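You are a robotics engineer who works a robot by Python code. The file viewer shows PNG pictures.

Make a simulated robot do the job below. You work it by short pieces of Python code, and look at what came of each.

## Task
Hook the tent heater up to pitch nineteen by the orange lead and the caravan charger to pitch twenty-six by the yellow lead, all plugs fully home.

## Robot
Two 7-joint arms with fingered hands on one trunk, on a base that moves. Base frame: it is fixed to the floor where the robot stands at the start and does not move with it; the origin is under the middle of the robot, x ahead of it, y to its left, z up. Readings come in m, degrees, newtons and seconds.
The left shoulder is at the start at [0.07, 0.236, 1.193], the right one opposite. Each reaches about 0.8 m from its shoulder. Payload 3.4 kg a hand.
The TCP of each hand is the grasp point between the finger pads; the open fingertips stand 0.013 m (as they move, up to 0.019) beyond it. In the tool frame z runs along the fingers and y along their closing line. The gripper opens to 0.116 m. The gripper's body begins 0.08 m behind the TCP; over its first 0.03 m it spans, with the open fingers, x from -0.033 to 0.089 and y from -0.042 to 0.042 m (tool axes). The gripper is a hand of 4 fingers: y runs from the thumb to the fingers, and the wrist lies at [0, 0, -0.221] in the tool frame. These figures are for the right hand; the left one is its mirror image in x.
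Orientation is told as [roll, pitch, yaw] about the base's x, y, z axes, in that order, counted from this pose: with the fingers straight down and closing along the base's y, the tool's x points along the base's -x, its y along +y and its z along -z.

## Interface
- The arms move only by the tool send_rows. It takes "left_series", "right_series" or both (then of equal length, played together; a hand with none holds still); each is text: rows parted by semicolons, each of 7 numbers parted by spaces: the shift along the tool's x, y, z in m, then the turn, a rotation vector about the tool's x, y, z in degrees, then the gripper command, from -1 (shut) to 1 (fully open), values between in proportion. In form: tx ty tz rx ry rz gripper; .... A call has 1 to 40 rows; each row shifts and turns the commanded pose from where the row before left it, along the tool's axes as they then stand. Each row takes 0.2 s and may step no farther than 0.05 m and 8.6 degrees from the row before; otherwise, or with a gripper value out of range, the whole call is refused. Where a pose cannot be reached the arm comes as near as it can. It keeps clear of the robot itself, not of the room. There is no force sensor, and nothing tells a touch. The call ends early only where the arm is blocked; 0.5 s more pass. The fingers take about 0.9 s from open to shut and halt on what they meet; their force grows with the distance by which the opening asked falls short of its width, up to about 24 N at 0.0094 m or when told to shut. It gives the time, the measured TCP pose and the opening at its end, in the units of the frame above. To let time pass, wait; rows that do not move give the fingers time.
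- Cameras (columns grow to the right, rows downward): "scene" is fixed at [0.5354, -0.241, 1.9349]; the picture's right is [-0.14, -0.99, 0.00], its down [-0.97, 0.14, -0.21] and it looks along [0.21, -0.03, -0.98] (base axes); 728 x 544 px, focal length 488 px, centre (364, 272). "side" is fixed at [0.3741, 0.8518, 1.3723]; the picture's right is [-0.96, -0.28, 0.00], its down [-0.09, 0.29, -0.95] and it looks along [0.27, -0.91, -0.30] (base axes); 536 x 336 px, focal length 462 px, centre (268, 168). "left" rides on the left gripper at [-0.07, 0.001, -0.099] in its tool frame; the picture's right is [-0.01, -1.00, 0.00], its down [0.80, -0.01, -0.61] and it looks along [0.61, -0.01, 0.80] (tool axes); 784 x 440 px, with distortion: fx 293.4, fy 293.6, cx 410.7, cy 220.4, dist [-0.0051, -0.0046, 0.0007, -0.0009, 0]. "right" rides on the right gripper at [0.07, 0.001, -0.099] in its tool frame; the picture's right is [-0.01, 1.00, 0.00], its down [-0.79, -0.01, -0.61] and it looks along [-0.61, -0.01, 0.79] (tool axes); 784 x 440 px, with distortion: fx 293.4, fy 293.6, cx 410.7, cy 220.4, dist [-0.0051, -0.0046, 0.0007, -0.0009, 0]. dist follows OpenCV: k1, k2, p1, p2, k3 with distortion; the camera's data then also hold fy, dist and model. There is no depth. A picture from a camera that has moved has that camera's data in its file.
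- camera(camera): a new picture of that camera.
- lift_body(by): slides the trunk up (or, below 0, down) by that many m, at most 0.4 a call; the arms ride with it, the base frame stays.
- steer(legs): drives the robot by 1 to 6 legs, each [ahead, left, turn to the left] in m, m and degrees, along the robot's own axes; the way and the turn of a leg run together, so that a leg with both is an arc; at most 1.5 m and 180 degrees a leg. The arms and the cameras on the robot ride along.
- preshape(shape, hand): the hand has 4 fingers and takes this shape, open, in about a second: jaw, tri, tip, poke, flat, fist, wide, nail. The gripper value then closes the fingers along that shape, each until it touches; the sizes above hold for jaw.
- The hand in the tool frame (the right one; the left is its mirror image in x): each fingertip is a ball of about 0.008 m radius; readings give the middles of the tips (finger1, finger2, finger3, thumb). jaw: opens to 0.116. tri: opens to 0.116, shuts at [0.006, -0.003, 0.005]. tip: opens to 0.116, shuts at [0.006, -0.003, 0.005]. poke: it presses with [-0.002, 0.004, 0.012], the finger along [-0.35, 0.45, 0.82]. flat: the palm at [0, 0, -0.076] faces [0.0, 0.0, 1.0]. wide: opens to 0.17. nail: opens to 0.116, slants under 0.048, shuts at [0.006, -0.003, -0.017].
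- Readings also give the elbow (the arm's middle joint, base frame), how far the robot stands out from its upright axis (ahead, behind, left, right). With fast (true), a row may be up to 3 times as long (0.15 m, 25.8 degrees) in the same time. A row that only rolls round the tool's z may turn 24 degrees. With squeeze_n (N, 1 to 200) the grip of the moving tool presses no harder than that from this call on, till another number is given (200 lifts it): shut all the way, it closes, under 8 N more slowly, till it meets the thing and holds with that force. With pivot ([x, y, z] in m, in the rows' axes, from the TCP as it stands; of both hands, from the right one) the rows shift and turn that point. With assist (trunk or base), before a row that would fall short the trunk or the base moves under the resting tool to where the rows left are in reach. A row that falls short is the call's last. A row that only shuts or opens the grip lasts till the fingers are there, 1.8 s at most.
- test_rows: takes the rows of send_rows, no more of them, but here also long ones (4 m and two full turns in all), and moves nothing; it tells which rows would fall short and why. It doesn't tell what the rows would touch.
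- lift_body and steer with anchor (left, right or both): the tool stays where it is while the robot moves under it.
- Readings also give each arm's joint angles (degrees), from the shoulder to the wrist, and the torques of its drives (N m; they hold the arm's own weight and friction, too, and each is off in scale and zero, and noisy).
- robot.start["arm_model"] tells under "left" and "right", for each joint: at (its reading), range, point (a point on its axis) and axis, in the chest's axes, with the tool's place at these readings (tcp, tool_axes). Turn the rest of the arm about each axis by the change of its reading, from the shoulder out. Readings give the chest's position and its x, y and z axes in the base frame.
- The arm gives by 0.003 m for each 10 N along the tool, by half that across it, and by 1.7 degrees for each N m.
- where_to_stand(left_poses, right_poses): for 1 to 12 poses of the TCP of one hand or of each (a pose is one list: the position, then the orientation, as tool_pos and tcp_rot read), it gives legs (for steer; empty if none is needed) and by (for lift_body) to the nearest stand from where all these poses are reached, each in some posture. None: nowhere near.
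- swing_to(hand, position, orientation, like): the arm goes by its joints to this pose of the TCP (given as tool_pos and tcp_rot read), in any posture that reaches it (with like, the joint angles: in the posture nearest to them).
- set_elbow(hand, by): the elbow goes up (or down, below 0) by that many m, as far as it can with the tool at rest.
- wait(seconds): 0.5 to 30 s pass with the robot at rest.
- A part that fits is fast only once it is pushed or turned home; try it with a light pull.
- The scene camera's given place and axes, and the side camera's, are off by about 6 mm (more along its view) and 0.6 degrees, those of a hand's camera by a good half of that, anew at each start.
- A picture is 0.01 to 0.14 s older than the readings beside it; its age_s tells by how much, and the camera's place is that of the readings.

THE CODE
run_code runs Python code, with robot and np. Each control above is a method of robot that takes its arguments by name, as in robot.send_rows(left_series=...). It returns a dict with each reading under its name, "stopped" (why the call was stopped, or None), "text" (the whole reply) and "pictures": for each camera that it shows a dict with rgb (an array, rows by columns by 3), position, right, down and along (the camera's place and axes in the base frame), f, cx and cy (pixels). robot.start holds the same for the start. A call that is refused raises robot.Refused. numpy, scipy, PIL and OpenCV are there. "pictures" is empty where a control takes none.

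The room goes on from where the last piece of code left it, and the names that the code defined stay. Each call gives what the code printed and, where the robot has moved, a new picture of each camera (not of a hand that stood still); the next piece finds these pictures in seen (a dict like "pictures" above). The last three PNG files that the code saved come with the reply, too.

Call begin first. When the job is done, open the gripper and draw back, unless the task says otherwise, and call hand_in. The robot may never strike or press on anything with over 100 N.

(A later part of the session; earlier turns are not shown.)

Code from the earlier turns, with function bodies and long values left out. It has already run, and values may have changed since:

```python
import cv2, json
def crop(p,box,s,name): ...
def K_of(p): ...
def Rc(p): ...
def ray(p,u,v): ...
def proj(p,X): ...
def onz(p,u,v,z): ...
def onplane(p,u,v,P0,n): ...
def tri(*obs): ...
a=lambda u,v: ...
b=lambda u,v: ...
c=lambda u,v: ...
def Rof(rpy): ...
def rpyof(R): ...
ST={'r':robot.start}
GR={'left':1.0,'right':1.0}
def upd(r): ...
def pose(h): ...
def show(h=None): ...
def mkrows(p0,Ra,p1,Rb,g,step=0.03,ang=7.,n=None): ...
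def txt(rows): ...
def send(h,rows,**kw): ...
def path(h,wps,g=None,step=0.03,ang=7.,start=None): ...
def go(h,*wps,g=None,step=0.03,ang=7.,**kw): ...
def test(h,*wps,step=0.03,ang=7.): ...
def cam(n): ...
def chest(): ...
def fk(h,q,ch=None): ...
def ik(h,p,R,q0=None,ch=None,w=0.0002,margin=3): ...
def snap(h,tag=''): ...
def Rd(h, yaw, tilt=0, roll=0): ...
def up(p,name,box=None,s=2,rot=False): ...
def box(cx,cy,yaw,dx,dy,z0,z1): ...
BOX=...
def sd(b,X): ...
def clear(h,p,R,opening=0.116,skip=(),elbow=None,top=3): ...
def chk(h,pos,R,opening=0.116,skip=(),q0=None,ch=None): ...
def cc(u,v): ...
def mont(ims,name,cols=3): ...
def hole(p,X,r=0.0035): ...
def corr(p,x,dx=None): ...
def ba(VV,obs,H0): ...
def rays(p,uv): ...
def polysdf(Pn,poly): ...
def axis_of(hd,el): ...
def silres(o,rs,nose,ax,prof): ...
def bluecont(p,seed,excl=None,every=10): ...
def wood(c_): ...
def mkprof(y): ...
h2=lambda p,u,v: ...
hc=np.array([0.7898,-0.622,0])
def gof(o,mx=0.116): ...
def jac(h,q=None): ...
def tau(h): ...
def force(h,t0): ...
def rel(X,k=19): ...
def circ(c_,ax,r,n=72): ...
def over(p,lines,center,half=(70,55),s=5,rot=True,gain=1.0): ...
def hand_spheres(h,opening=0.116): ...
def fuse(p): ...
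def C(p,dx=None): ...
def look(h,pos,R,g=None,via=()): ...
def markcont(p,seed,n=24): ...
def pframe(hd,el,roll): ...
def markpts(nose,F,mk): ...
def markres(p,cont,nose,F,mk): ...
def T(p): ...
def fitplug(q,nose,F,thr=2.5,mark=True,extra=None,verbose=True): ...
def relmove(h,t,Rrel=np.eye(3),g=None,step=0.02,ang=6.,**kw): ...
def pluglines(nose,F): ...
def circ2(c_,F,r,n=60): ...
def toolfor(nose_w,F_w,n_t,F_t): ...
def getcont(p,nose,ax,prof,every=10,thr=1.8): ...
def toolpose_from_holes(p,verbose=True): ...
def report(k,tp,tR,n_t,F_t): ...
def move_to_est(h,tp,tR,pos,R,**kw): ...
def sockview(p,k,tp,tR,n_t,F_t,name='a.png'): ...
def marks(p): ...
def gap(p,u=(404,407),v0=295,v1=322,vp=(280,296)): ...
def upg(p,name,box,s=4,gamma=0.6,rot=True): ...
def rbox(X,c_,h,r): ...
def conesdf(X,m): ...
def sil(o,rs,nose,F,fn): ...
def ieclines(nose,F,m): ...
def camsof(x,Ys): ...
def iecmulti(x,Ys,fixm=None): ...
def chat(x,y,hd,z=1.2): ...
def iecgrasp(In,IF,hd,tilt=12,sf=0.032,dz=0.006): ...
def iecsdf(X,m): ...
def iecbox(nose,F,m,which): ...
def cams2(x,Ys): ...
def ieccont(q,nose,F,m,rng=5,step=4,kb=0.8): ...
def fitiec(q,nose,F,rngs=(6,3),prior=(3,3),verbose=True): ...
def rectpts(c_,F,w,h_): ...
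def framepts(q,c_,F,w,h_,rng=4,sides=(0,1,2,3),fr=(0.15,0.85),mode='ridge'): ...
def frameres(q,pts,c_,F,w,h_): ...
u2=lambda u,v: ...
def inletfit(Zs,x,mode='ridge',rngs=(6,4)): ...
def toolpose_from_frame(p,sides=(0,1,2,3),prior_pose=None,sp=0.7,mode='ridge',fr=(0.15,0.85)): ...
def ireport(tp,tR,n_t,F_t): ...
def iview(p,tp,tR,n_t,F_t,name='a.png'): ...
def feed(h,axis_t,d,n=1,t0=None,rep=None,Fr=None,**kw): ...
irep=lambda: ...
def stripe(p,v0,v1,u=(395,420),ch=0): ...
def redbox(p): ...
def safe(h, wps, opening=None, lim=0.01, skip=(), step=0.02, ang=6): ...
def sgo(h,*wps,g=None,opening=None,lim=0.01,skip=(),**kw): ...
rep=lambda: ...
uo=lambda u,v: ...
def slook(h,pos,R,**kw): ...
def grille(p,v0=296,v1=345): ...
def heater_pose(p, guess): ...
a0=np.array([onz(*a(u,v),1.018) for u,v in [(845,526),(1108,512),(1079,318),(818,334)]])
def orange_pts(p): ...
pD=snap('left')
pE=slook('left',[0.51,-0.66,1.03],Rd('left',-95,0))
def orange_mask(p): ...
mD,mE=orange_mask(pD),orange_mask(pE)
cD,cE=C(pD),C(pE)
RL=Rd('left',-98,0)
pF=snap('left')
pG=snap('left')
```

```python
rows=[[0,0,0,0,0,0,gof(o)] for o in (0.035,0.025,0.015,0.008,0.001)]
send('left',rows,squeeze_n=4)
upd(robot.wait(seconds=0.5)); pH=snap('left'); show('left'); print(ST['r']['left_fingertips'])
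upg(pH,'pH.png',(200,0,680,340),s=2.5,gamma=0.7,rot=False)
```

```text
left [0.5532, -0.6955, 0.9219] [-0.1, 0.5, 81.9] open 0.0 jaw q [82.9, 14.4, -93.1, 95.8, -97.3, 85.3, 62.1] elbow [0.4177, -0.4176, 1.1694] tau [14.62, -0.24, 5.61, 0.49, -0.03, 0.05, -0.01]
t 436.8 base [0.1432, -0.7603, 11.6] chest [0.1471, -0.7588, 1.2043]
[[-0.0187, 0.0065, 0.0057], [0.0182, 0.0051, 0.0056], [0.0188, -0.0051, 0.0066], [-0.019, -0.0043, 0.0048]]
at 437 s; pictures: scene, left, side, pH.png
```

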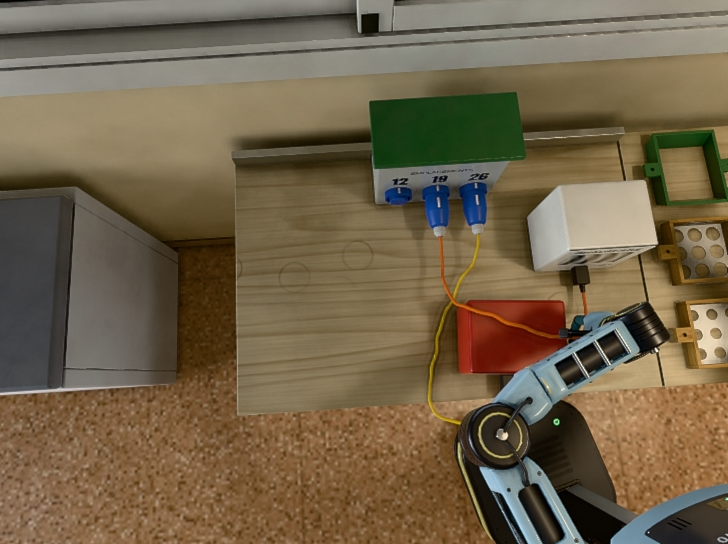

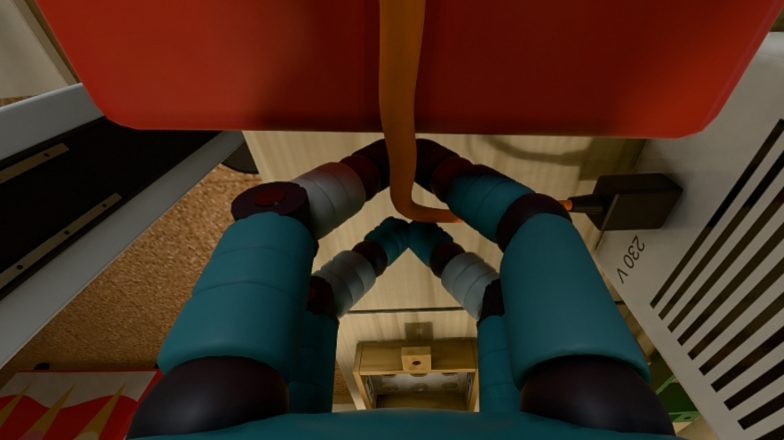

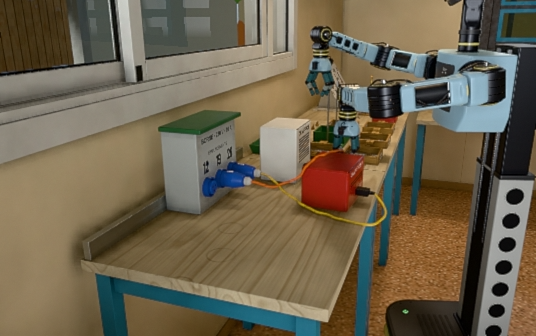

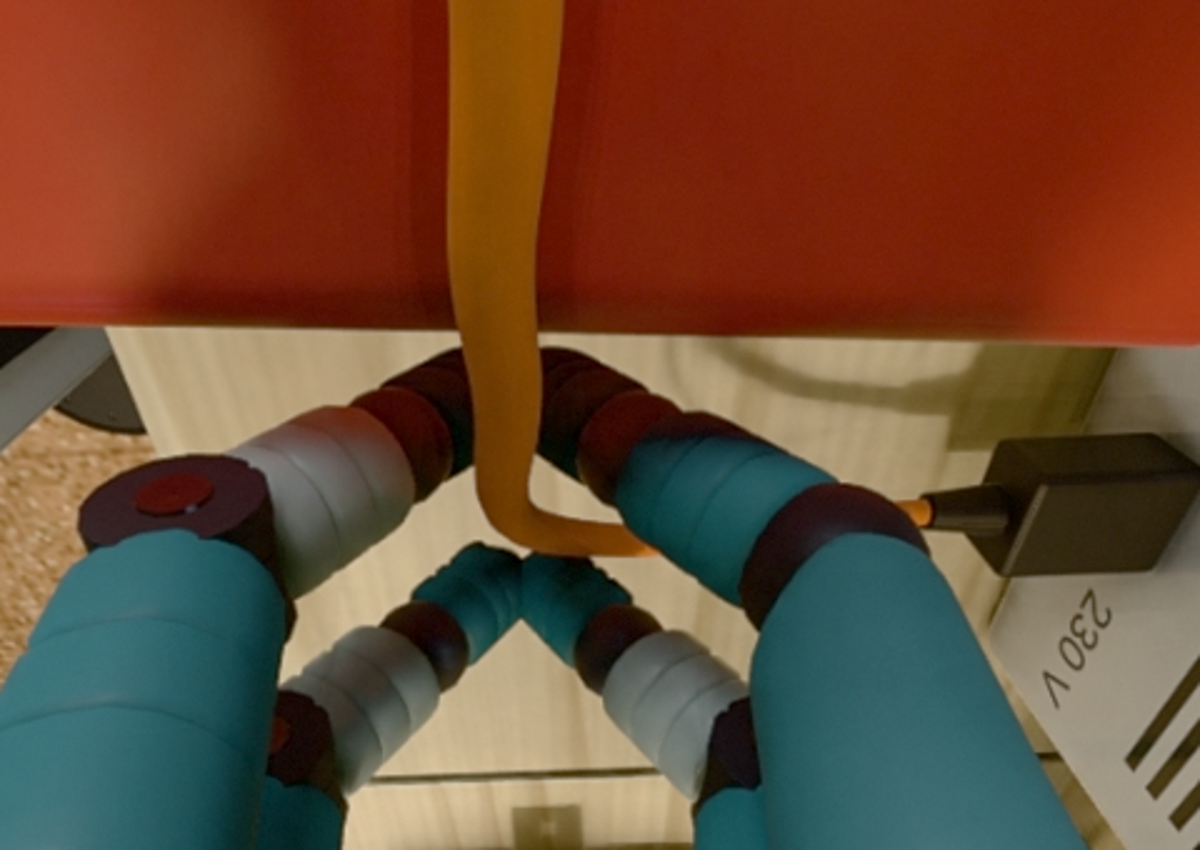

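```python
t0=tau('left')
sgo('left',([0.575,-0.699,0.955],RL),([0.60,-0.695,0.975],RL),([0.65,-0.635,0.977],RL),step=0.01,lim=0.005,opening=0.0)
upd(robot.wait(seconds=0.5)); pI=snap('left'); show('left')
sc=cam('scene'); upg(sc,'sc.png',(400,160,700,430),s=3.5,gamma=0.8,rot=False)
```

```text
worst (0.011, 'charger', 'fing', array([ 0.559, -0.696,  0.93 ])) q [ 88.  12. -88.  72. -92.  91.  40.]
left [0.65, -0.6331, 0.9757] [-0.3, -0.5, 82.1] open 0.0 jaw q [88.4, 13.1, -88.6, 74.1, -92.4, 90.4, 41.2] elbow [0.4236, -0.4237, 1.1983] tau [18.08, 0.35, 5.8, -0.91, -0.32, 0.23, 0.0]
t 443.2 base [0.1432, -0.7602, 11.6] chest [0.1472, -0.7593, 1.205]
at 443 s; pictures: scene, left, side, sc.png
```

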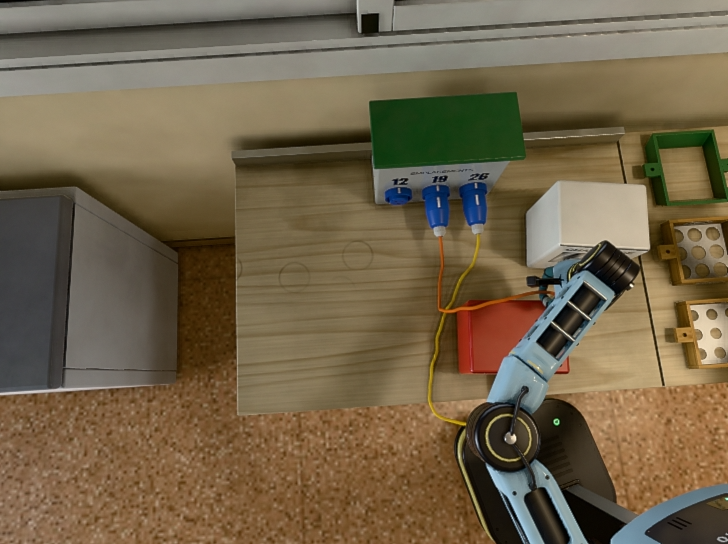

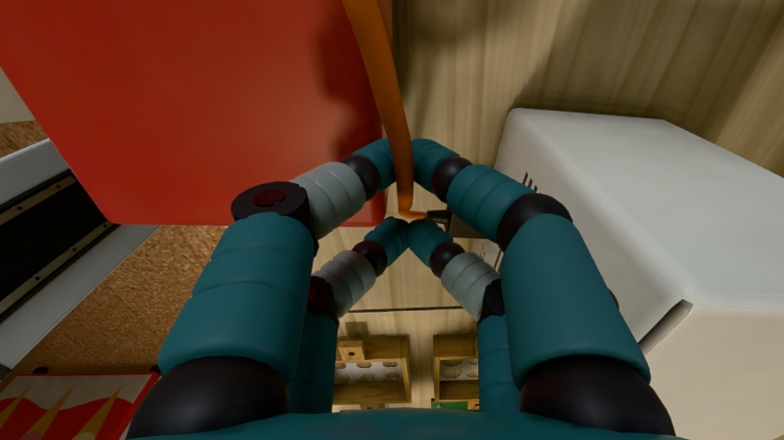

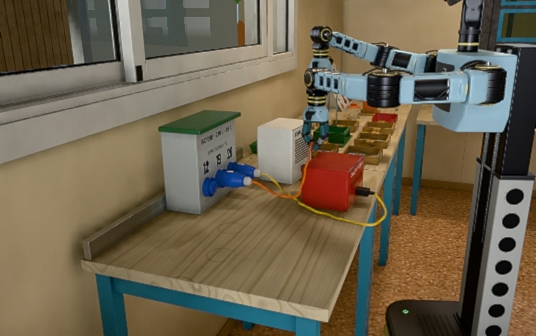

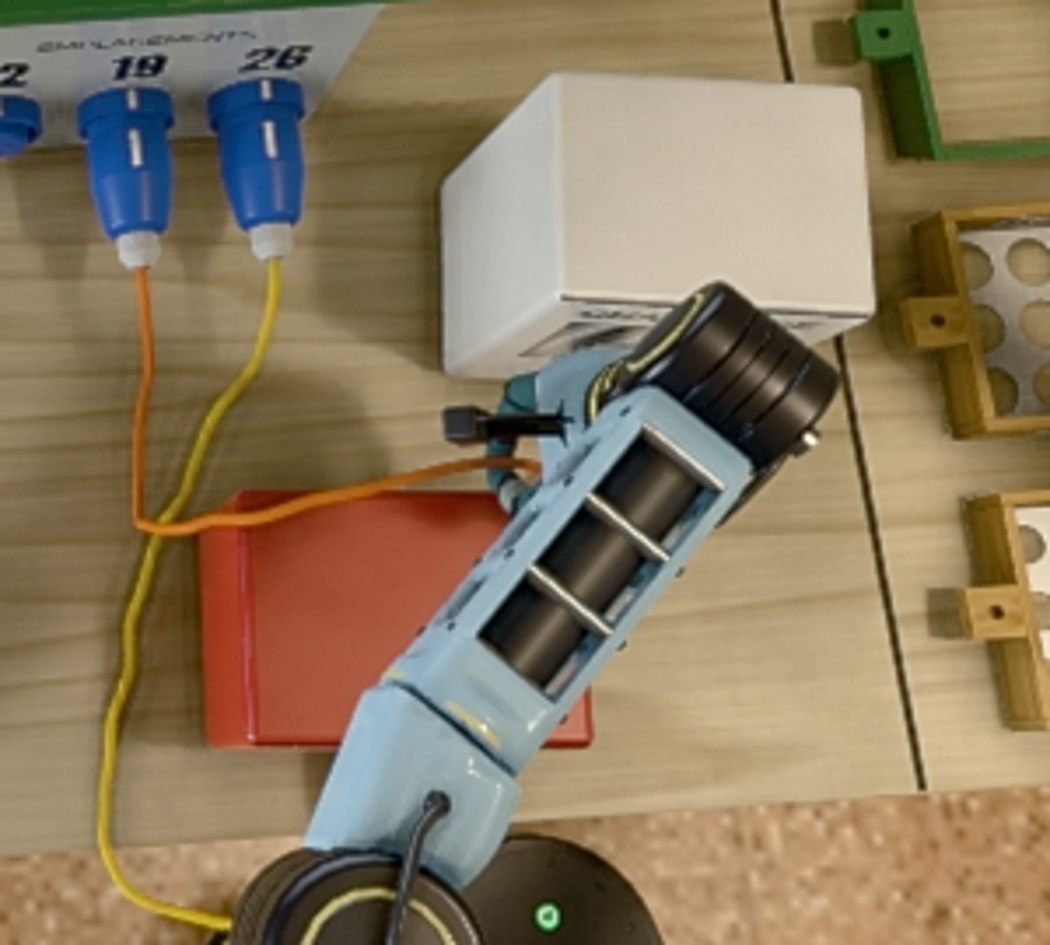

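```python
sgo('left',([0.648,-0.655,0.972],RL),step=0.008,lim=0.005,opening=0.0)
upd(robot.wait(seconds=0.5)); pJ=snap('left'); show('left')
cs=[(555,73),(862,88),(875,317),(562,293)]
A=np.array([onz(sc,400+u/3.5,160+v/3.5,1.018) for u,v in cs]); print(A.round(4),A.mean(0).round(4)); print(np.array(a0).round(4))
d=(A[0]-A[3])+(A[1]-A[2]); print('yaw',np.degrees(np.arctan2(d[1],d[0])))
d=(A[0]-A[1])+(A[3]-A[2]); print('yaw',np.degrees(np.arctan2(d[1],d[0]))-90)
upg(pJ,'pJ.png',(260,60,600,320),s=3.5,gamma=0.7,rot=False)
```

```text
worst (0.008, 'charger', 'tip', array([ 0.648, -0.655,  0.972])) q [ 88.   9. -89.  71. -92.  90.  42.]
left [0.6463, -0.6546, 0.9728] [0.4, 0.1, 82.0] open 0.0 jaw q [87.9, 9.6, -88.6, 71.7, -92.1, 90.4, 42.4] elbow [0.4316, -0.4394, 1.1947] tau [17.14, -0.05, 5.36, -0.03, -0.03, -0.06, 0.0]
t 444.9 base [0.1432, -0.7602, 11.6] chest [0.1468, -0.759, 1.2051]
[[ 0.8597 -0.6802  1.018 ]
 [ 0.8262 -0.8517  1.018 ]
 [ 0.6939 -0.8238  1.018 ]
 [ 0.7316 -0.6551  1.018 ]] [ 0.7778 -0.7527  1.018 ]
[[ 0.7248 -0.5369  1.018 ]
 [ 0.7101 -0.7072  1.018 ]
 [ 0.8431 -0.7195  1.018 ]
 [ 0.8563 -0.5452  1.018 ]]
yaw -11.511579057460784
yaw -11.818360699026456
at 445 s; pictures: scene, left, side, pJ.png
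```

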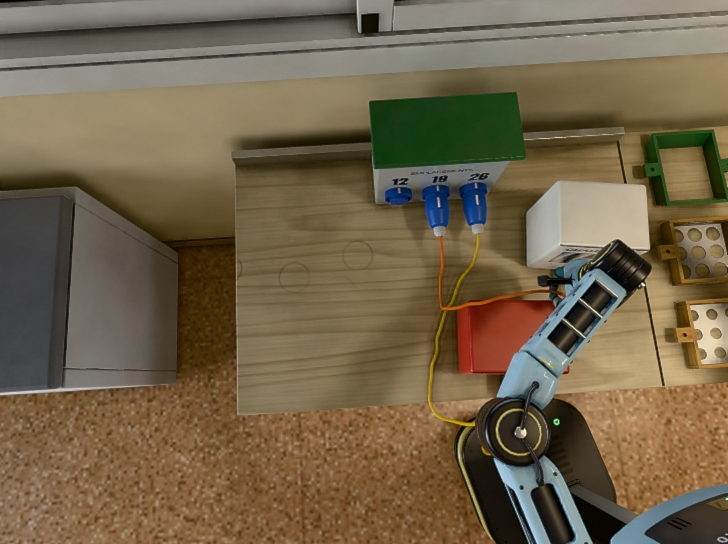

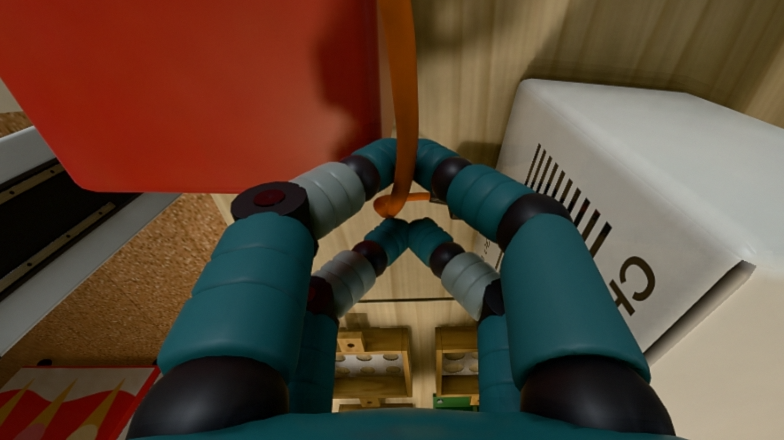

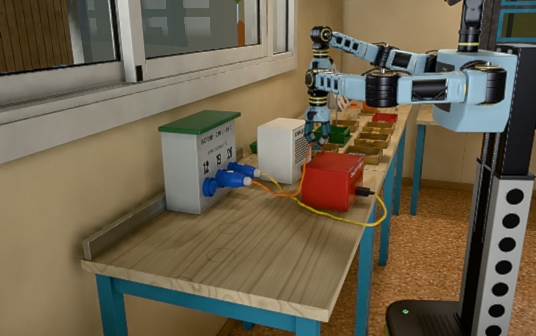

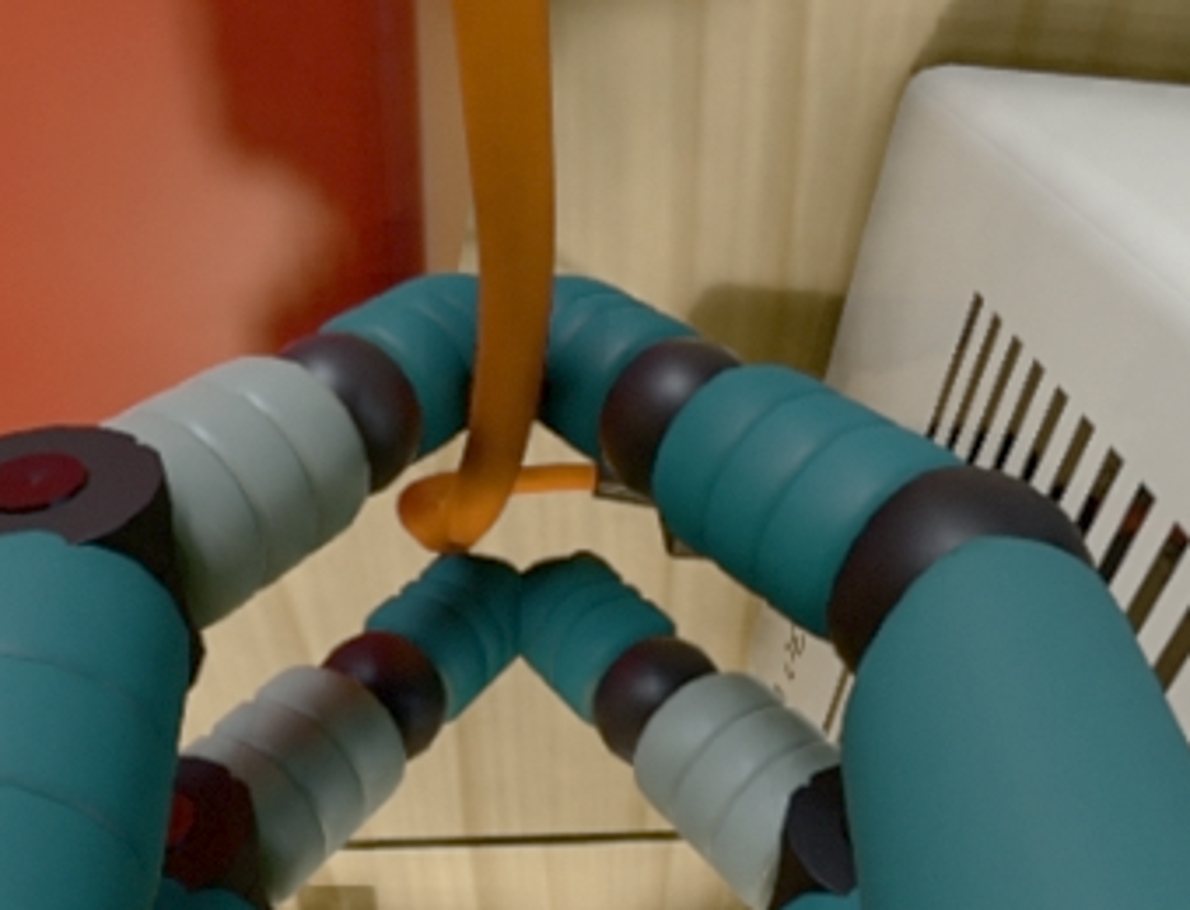

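```python
BOX['heater']=box(0.784,-0.7475,-11.7,0.138,0.178,0.819,1.021)
print(BOX['heater'])
RR=Rd('right',85.7,22)
chk('right',[0.772,-0.895,1.03],RR,0.07)
chk('right',[0.772,-0.895,0.885],RR,0.07)
chk('right',[0.786,-0.767,0.87],RR,0.07,skip=('heater',))
sgo('right',([0.765,-0.93,1.08],RR),([0.77,-0.91,1.0],RR),g=gof(0.07),step=0.02)
upd(robot.wait(seconds=0.5)); pK=snap('right'); show('right')
upg(pK,'pK.png',(0,0,784,440),s=1.7,gamma=0.8,rot=True)
```

```text
{'c': array([ 0.784 , -0.7475,  0.92  ]), 'R': array([[ 0.9792,  0.2028,  0.    ],
       [-0.2028,  0.9792, -0.    ],
       [-0.    ,  0.    ,  1.    ]]), 'h': array([0.069, 0.089, 0.101])}
[ 0.772 -0.895  1.03 ] [ 83.  48. -72.  70. -81.  86.  37.] 0.0 0.0 el [ 0.5  -1.11  1.19] [(0.026, 'heater', 'tip'), (0.135, 'trays', 'tip'), (0.136, 'rod1', 'fore')]
[ 0.772 -0.895  0.885] [ 69.  45. -76.  65. -84.  71.  30.] 0.0 0.0 el [ 0.49 -1.1   1.13] [(0.003, 'trays', 'tip'), (0.024, 'heater', 'tip'), (0.044, 'table', 'tip')]
[ 0.786 -0.767  0.87 ] [ 71.  23. -77.  48. -89.  69.  36.] 0.0 0.0 el [ 0.52 -1.    1.12] [(0.029, 'table', 'tip'), (0.054, 'trays', 'cam'), (0.128, 'charger', 'fing')]
worst (0.039, 'heater', 'tip', array([ 0.77, -0.91,  1.  ])) q [ 80.  50. -73.  71. -81.  83.  35.]
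right [0.7685, -0.9085, 0.9999] [0.1, -22.0, 85.6] open 0.0713 jaw q [79.5, 50.9, -73.0, 72.6, -81.3, 83.1, 36.1] elbow [0.4883, -1.1241, 1.1772] tau [14.55, 1.31, 7.2, 1.14, 0.37, -0.26, 0.02]
t 448.0 base [0.1432, -0.7602, 11.6] chest [0.1471, -0.7589, 1.205]
at 448 s; pictures: scene, right, side, pK.png
```

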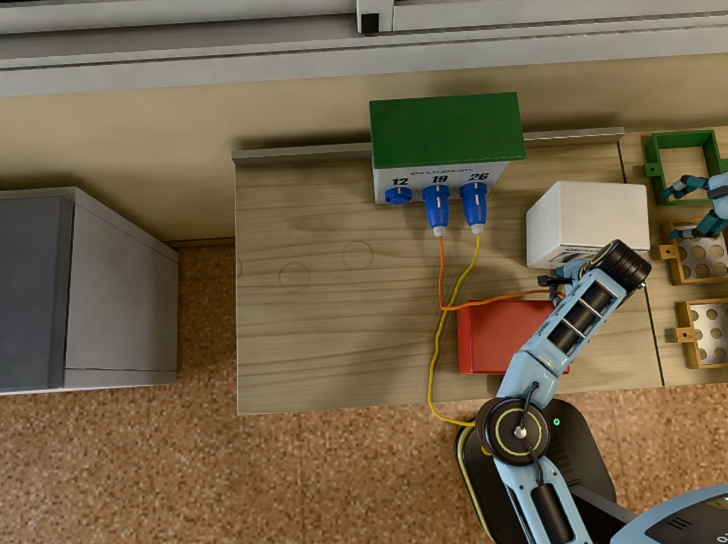

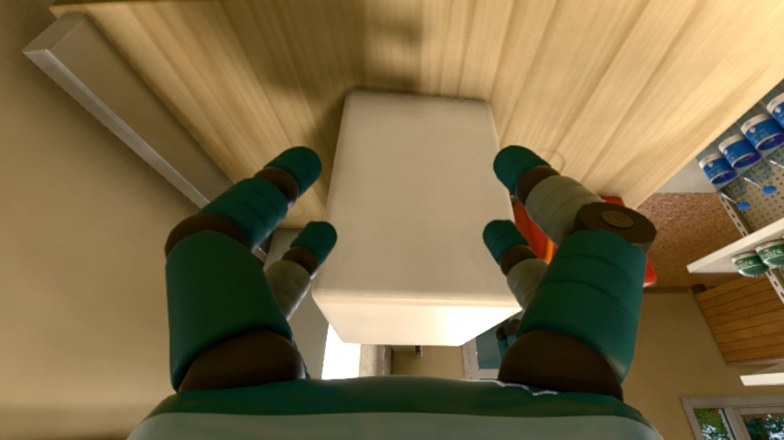

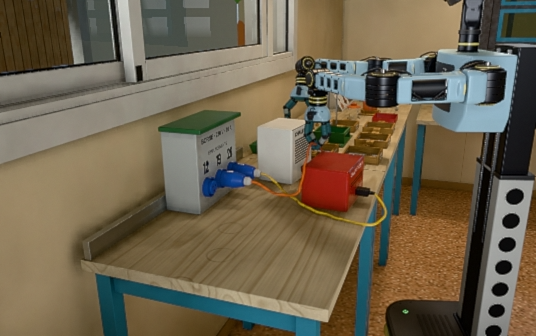

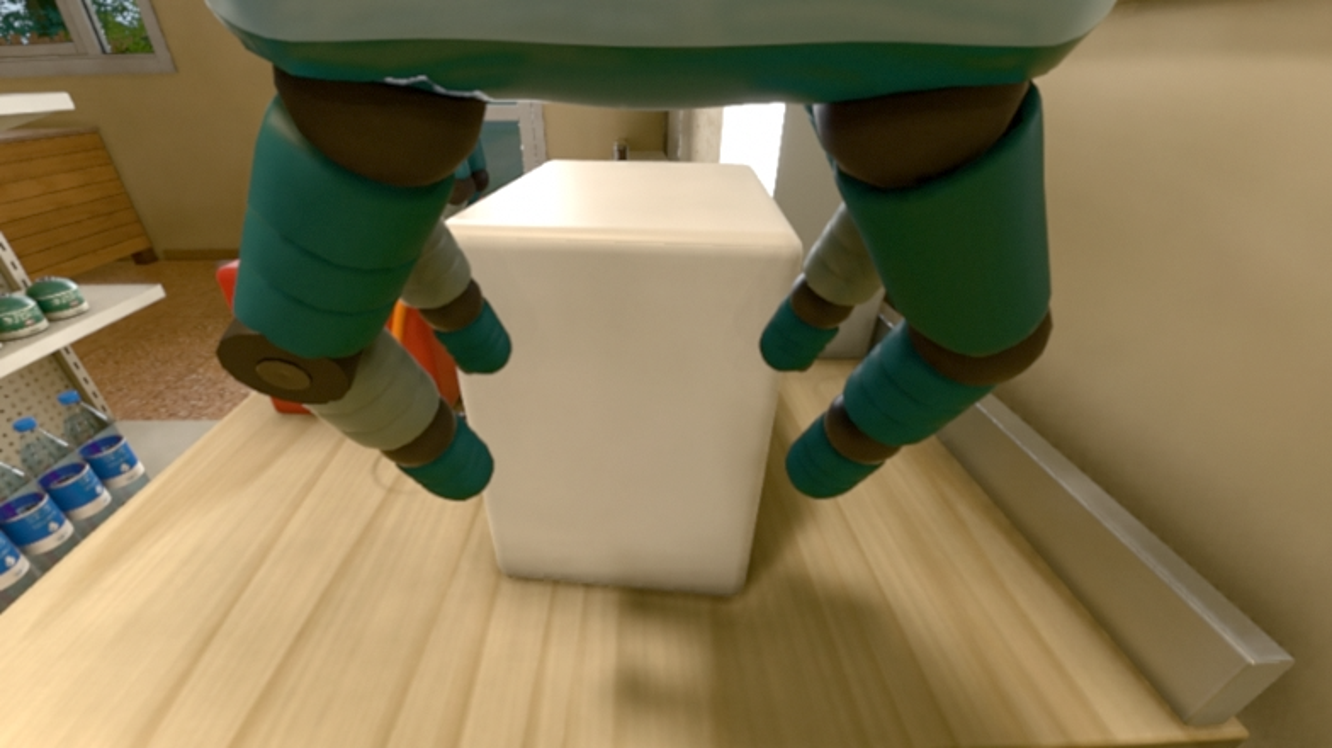

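```python
cK=C(pK)
print([onz(cK,u,v,0.823).round(4) for u,v in ((346,91),(420,95),(491,100))])
print([onz(cK,u,v,1.017).round(4) for u,v in ((312,291),(420,299),(521,304))])
sgo('right',([0.772,-0.893,0.93],RR),([0.772,-0.885,0.885],RR),step=0.012,lim=0.005)
upd(robot.wait(seconds=0.5)); pL=snap('right'); show('right'); show('left')
upg(pL,'pL.png',(0,0,784,440),s=1.5,gamma=0.8,rot=True)
```

```text
[array([ 0.8342, -0.8433,  0.823 ]), array([ 0.7665, -0.8332,  0.823 ]), array([ 0.6993, -0.822 ,  0.823 ])]
[array([ 0.8251, -0.8639,  1.017 ]), array([ 0.7698, -0.8434,  1.017 ]), array([ 0.7094, -0.8263,  1.017 ])]
worst (0.013, 'trays', 'tip', array([ 0.772, -0.887,  0.896])) q [ 69.  44. -76.  65. -84.  71.  31.]
right [0.7734, -0.8858, 0.8856] [0.1, -22.0, 85.6] open 0.0713 jaw q [69.0, 44.7, -75.9, 65.7, -84.4, 70.6, 31.7] elbow [0.4944, -1.1021, 1.1354] tau [14.78, 2.38, 6.76, 1.42, 0.35, -0.21, -0.03]
t 450.9 base [0.1432, -0.7602, 11.6] chest [0.1469, -0.7583, 1.2059]
left [0.6464, -0.6546, 0.9729] [0.4, 0.1, 82.0] open 0.0 jaw q [87.9, 9.6, -88.6, 71.8, -92.1, 90.4, 42.5] elbow [0.4316, -0.4394, 1.1947] tau [17.25, -0.25, 5.49, 0.04, -0.03, -0.03, 0.01]
t 450.9 base [0.1432, -0.7602, 11.6] chest [0.1469, -0.7583, 1.2059]
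at 451 s; pictures: scene, right, side, pL.png
```

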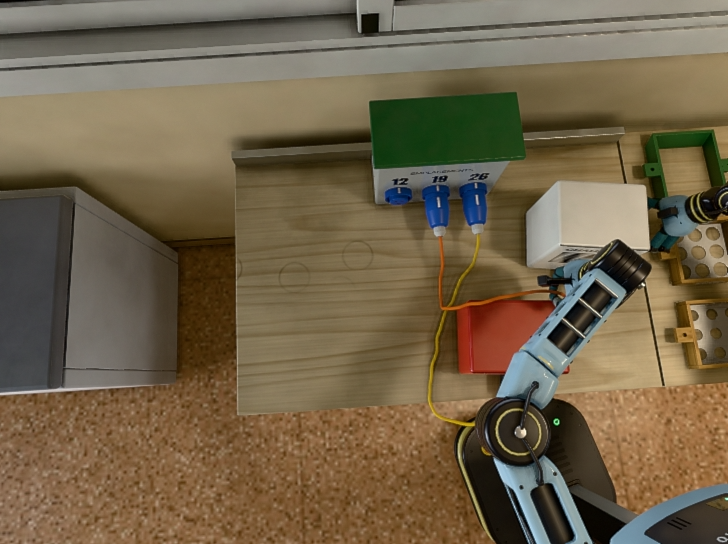

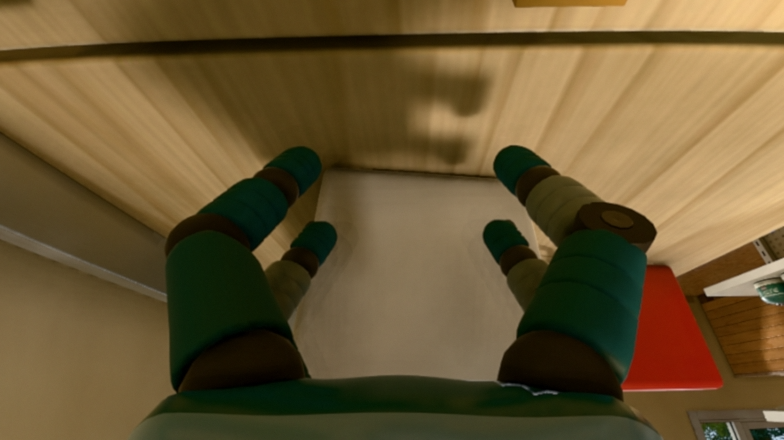

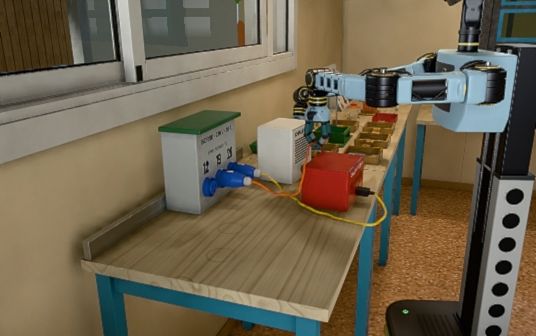

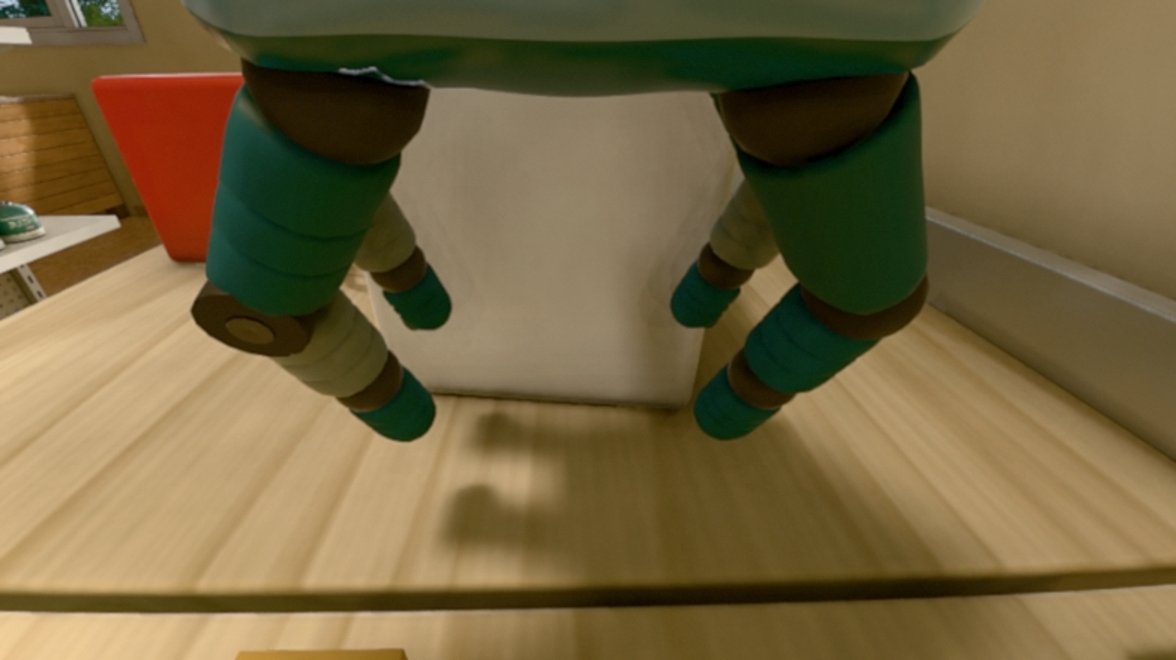

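```python
def both(pl,pr,n,Rl=None,Rr=None):
    out={}
    for h,p1,R1 in (('left',pl,Rl),('right',pr,Rr)):
        p,R=pose(h)
        d=R.T@(np.array(p1,float)-p)/n
        out[h]=[[d[0],d[1],d[2],0,0,0,GR[h]] for _ in range(n)]
    r=upd(robot.send_rows(left_series=txt(out['left']),right_series=txt(out['right'])))
    print('stopped',r['stopped']); return r
def heat_scene(p,guess):
    pass
sgo('right',([0.772,-0.877,0.868],RR),step=0.007,lim=-0.002,skip=('heater',))
tR=tau('right')
both([0.658,-0.646,0.971],[0.778,-0.84,0.868],10)
upd(robot.wait(seconds=0.5)); show('right'); show('left'); print(force('right',tR).round(1))
pM=snap('left'); sc=cam('scene'); upg(sc,'sc.png',(400,160,700,430),s=3.5,gamma=0.8,rot=False)
```

```text
worst (0.009, 'trays', 'fing', array([ 0.773, -0.881,  0.877])) q [ 68.  42. -76.  63. -85.  69.  31.]
stopped None
right [0.7784, -0.8408, 0.8664] [0.0, -22.0, 85.1] open 0.0715 jaw q [68.8, 37.1, -77.1, 60.9, -86.7, 68.2, 34.8] elbow [0.5033, -1.0683, 1.1272] tau [15.5, -1.92, 6.99, 2.97, 1.49, -0.41, -0.16]
t 455.0 base [0.1432, -0.7603, 11.6] chest [0.1463, -0.7589, 1.2039]
left [0.6587, -0.6488, 0.9718] [0.4, 0.0, 82.0] open 0.0 jaw q [87.9, 8.9, -88.7, 68.2, -92.2, 90.3, 39.6] elbow [0.4311, -0.444, 1.1968] tau [17.45, 0.08, 5.21, -0.02, -0.06, -0.04, 0.02]
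t 455.0 base [0.1432, -0.7603, 11.6] chest [0.1463, -0.7589, 1.2039]
[-2.2  4.7  2.6]
at 455 s; pictures: scene, right, left, side, sc.png
```

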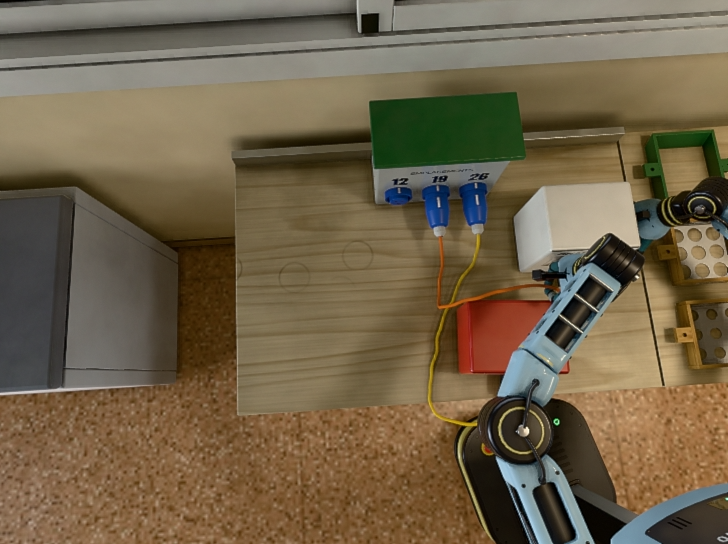

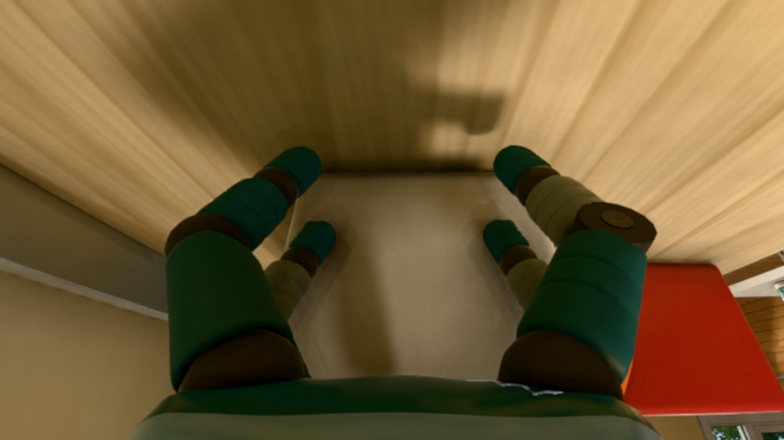

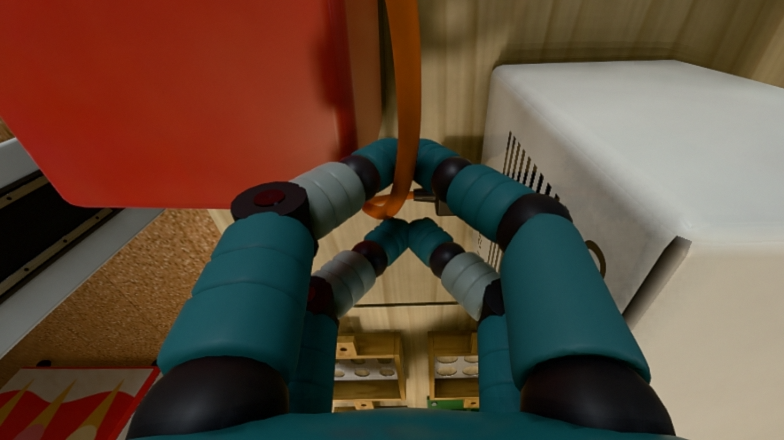

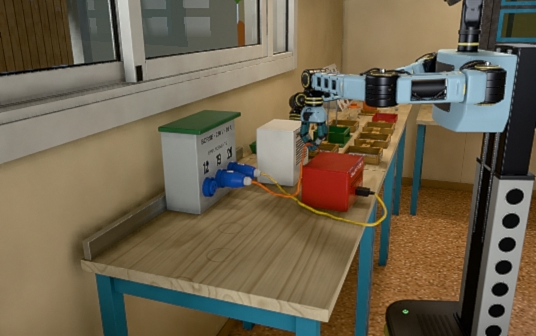

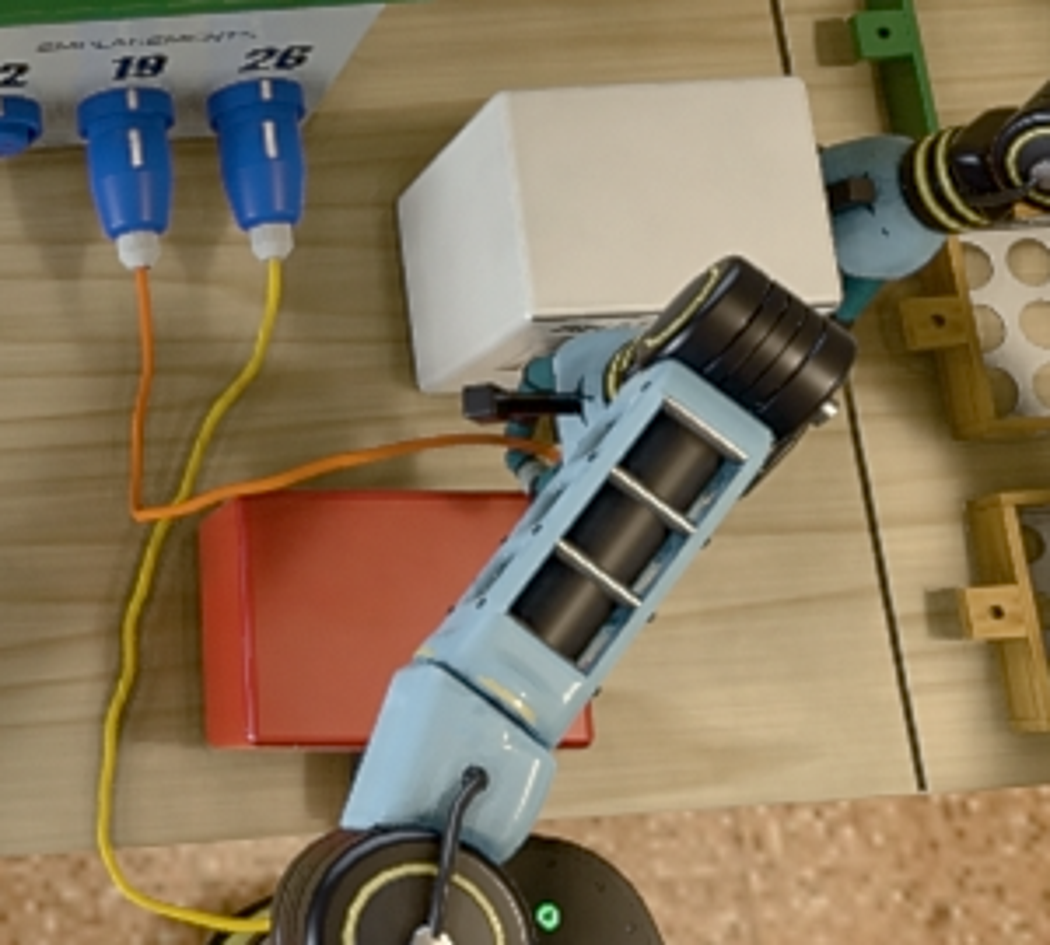

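```python
def hmeas(sc,cs):
    A=np.array([onz(sc,400+u/3.5,160+v/3.5,1.018) for u,v in cs]); d=(A[0]-A[3])+(A[1]-A[2]); y1=np.degrees(np.arctan2(d[1],d[0]))
    d=(A[0]-A[1])+(A[3]-A[2]); y2=np.degrees(np.arctan2(d[1],d[0]))-90
    off=A.mean(0)[:2]-np.array(a0).mean(0)[:2]; print('offset',off.round(4),'yaw',round(y1,1),round(y2,1)); return off,(y1+y2)/2
off,yw=hmeas(sc,[(507,92),(802,77),(840,303),(532,317)])
hcn=np.array(hc[:2])+off; print(hcn)
for dy,pl in ((0,[0.662,-0.64,0.971]),(0.035,[0.669,-0.595,0.966]),(0.07,[0.674,-0.555,0.963]),(0.07,[0.68,-0.545,0.955])):
    BOX['heater']=box(hcn[0]+dy*0.09,hcn[1]+dy,yw,0.138,0.178,0.819,1.021)
    chk('left',pl,RL,0.0)
BOX['heater']=box(hcn[0],hcn[1],yw,0.138,0.178,0.819,1.021)
upg(pM,'pM.png',(300,120,520,280),s=5,gamma=0.7,rot=False)
```

```text
offset [-0.0049 -0.1008] yaw -6.0 -5.2
[ 0.7849 -0.7228]
[ 0.662 -0.64   0.971] [ 88.   9. -89.  66. -92.  90.  38.] 0.0 0.0 el [ 0.43 -0.44  1.19] [(0.007, 'heater', 'fing'), (0.014, 'charger', 'tip'), (0.137, 'table', 'tip')]
[ 0.669 -0.595  0.966] [ 87.  15. -89.  67. -93.  89.  33.] 0.0 0.0 el [ 0.42 -0.42  1.19] [(0.005, 'heater', 'fing'), (0.011, 'charger', 'tip'), (0.12, 'yplug', 'fing')]
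[ 0.674 -0.555  0.963] [ 87.  19. -89.  67. -93.  89.  28.] 0.0 0.0 el [ 0.41 -0.4   1.19] [(0.004, 'heater', 'fing'), (0.009, 'charger', 'tip'), (0.113, 'yplug', 'fing')]
[ 0.68  -0.545  0.955] [ 86.  19. -89.  65. -93.  88.  26.] 0.0 0.0 el [ 0.41 -0.4   1.19] [(-0.001, 'heater', 'fing'), (0.012, 'charger', 'tip'), (0.103, 'yplug', 'fing')]
at 455 s; pictures: pM.png
```

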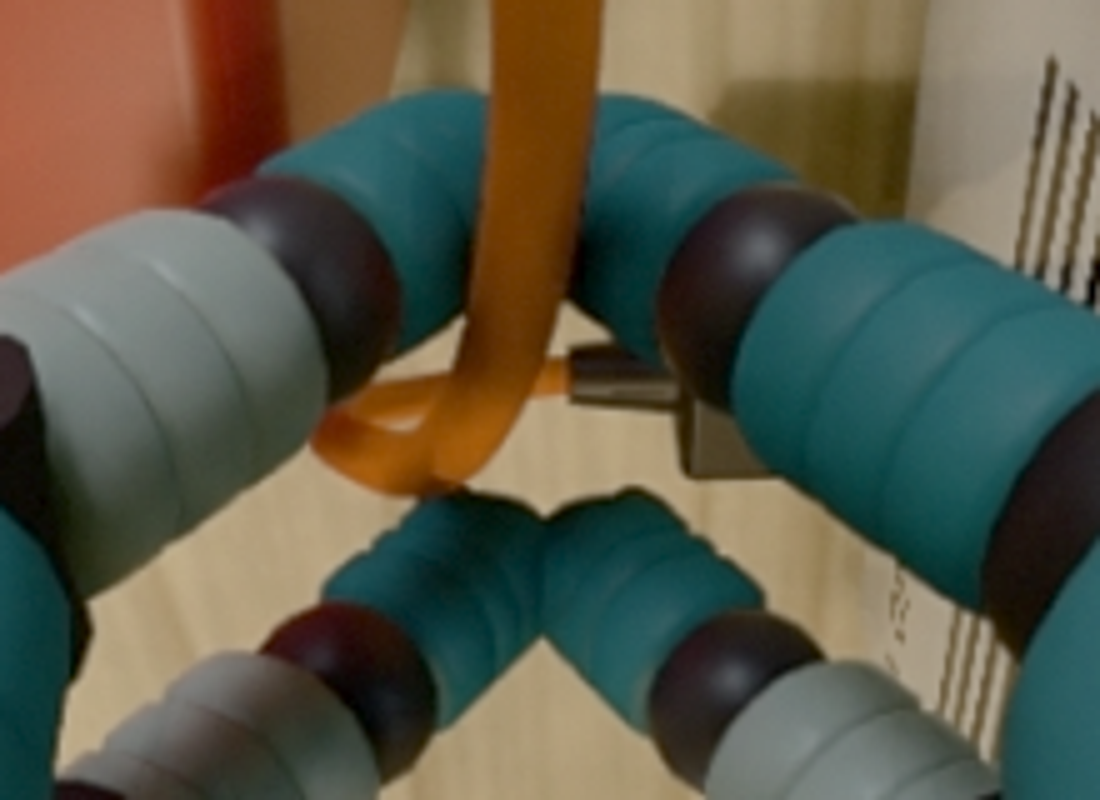

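```python
tL=tau('left')
both([0.668,-0.593,0.966],[0.787,-0.806,0.867],12)
upd(robot.wait(seconds=0.5)); show('right'); show('left'); print(force('right',tR).round(1),force('left',tL).round(1))
pM=snap('left'); sc=cam('scene'); upg(sc,'sc.png',(400,160,700,430),s=3.5,gamma=0.8,rot=False)
upg(pM,'pM.png',(300,120,520,280),s=5,gamma=0.7,rot=False)
```

```text
stopped None
right [0.7867, -0.8034, 0.8674] [0.1, -21.9, 85.6] open 0.0711 jaw q [70.2, 29.9, -77.5, 54.1, -87.3, 68.4, 34.9] elbow [0.5162, -1.0362, 1.1231] tau [16.81, -2.22, 6.79, 2.77, 1.32, -0.67, -0.05]
t 458.4 base [0.1432, -0.7602, 11.6] chest [0.1475, -0.7583, 1.2043]
left [0.6668, -0.5923, 0.9644] [0.4, 0.1, 82.0] open 0.0 jaw q [87.2, 15.9, -88.9, 69.6, -92.5, 89.5, 34.0] elbow [0.424, -0.409, 1.192] tau [17.82, -0.37, 5.19, -0.08, -0.06, 0.04, -0.01]
t 458.4 base [0.1432, -0.7602, 11.6] chest [0.1475, -0.7583, 1.2043]
[-0.9  4.7  3.3] [-0.3 -0.   0.7]
at 458 s; pictures: scene, right, left, side, sc.png, pM.png
```

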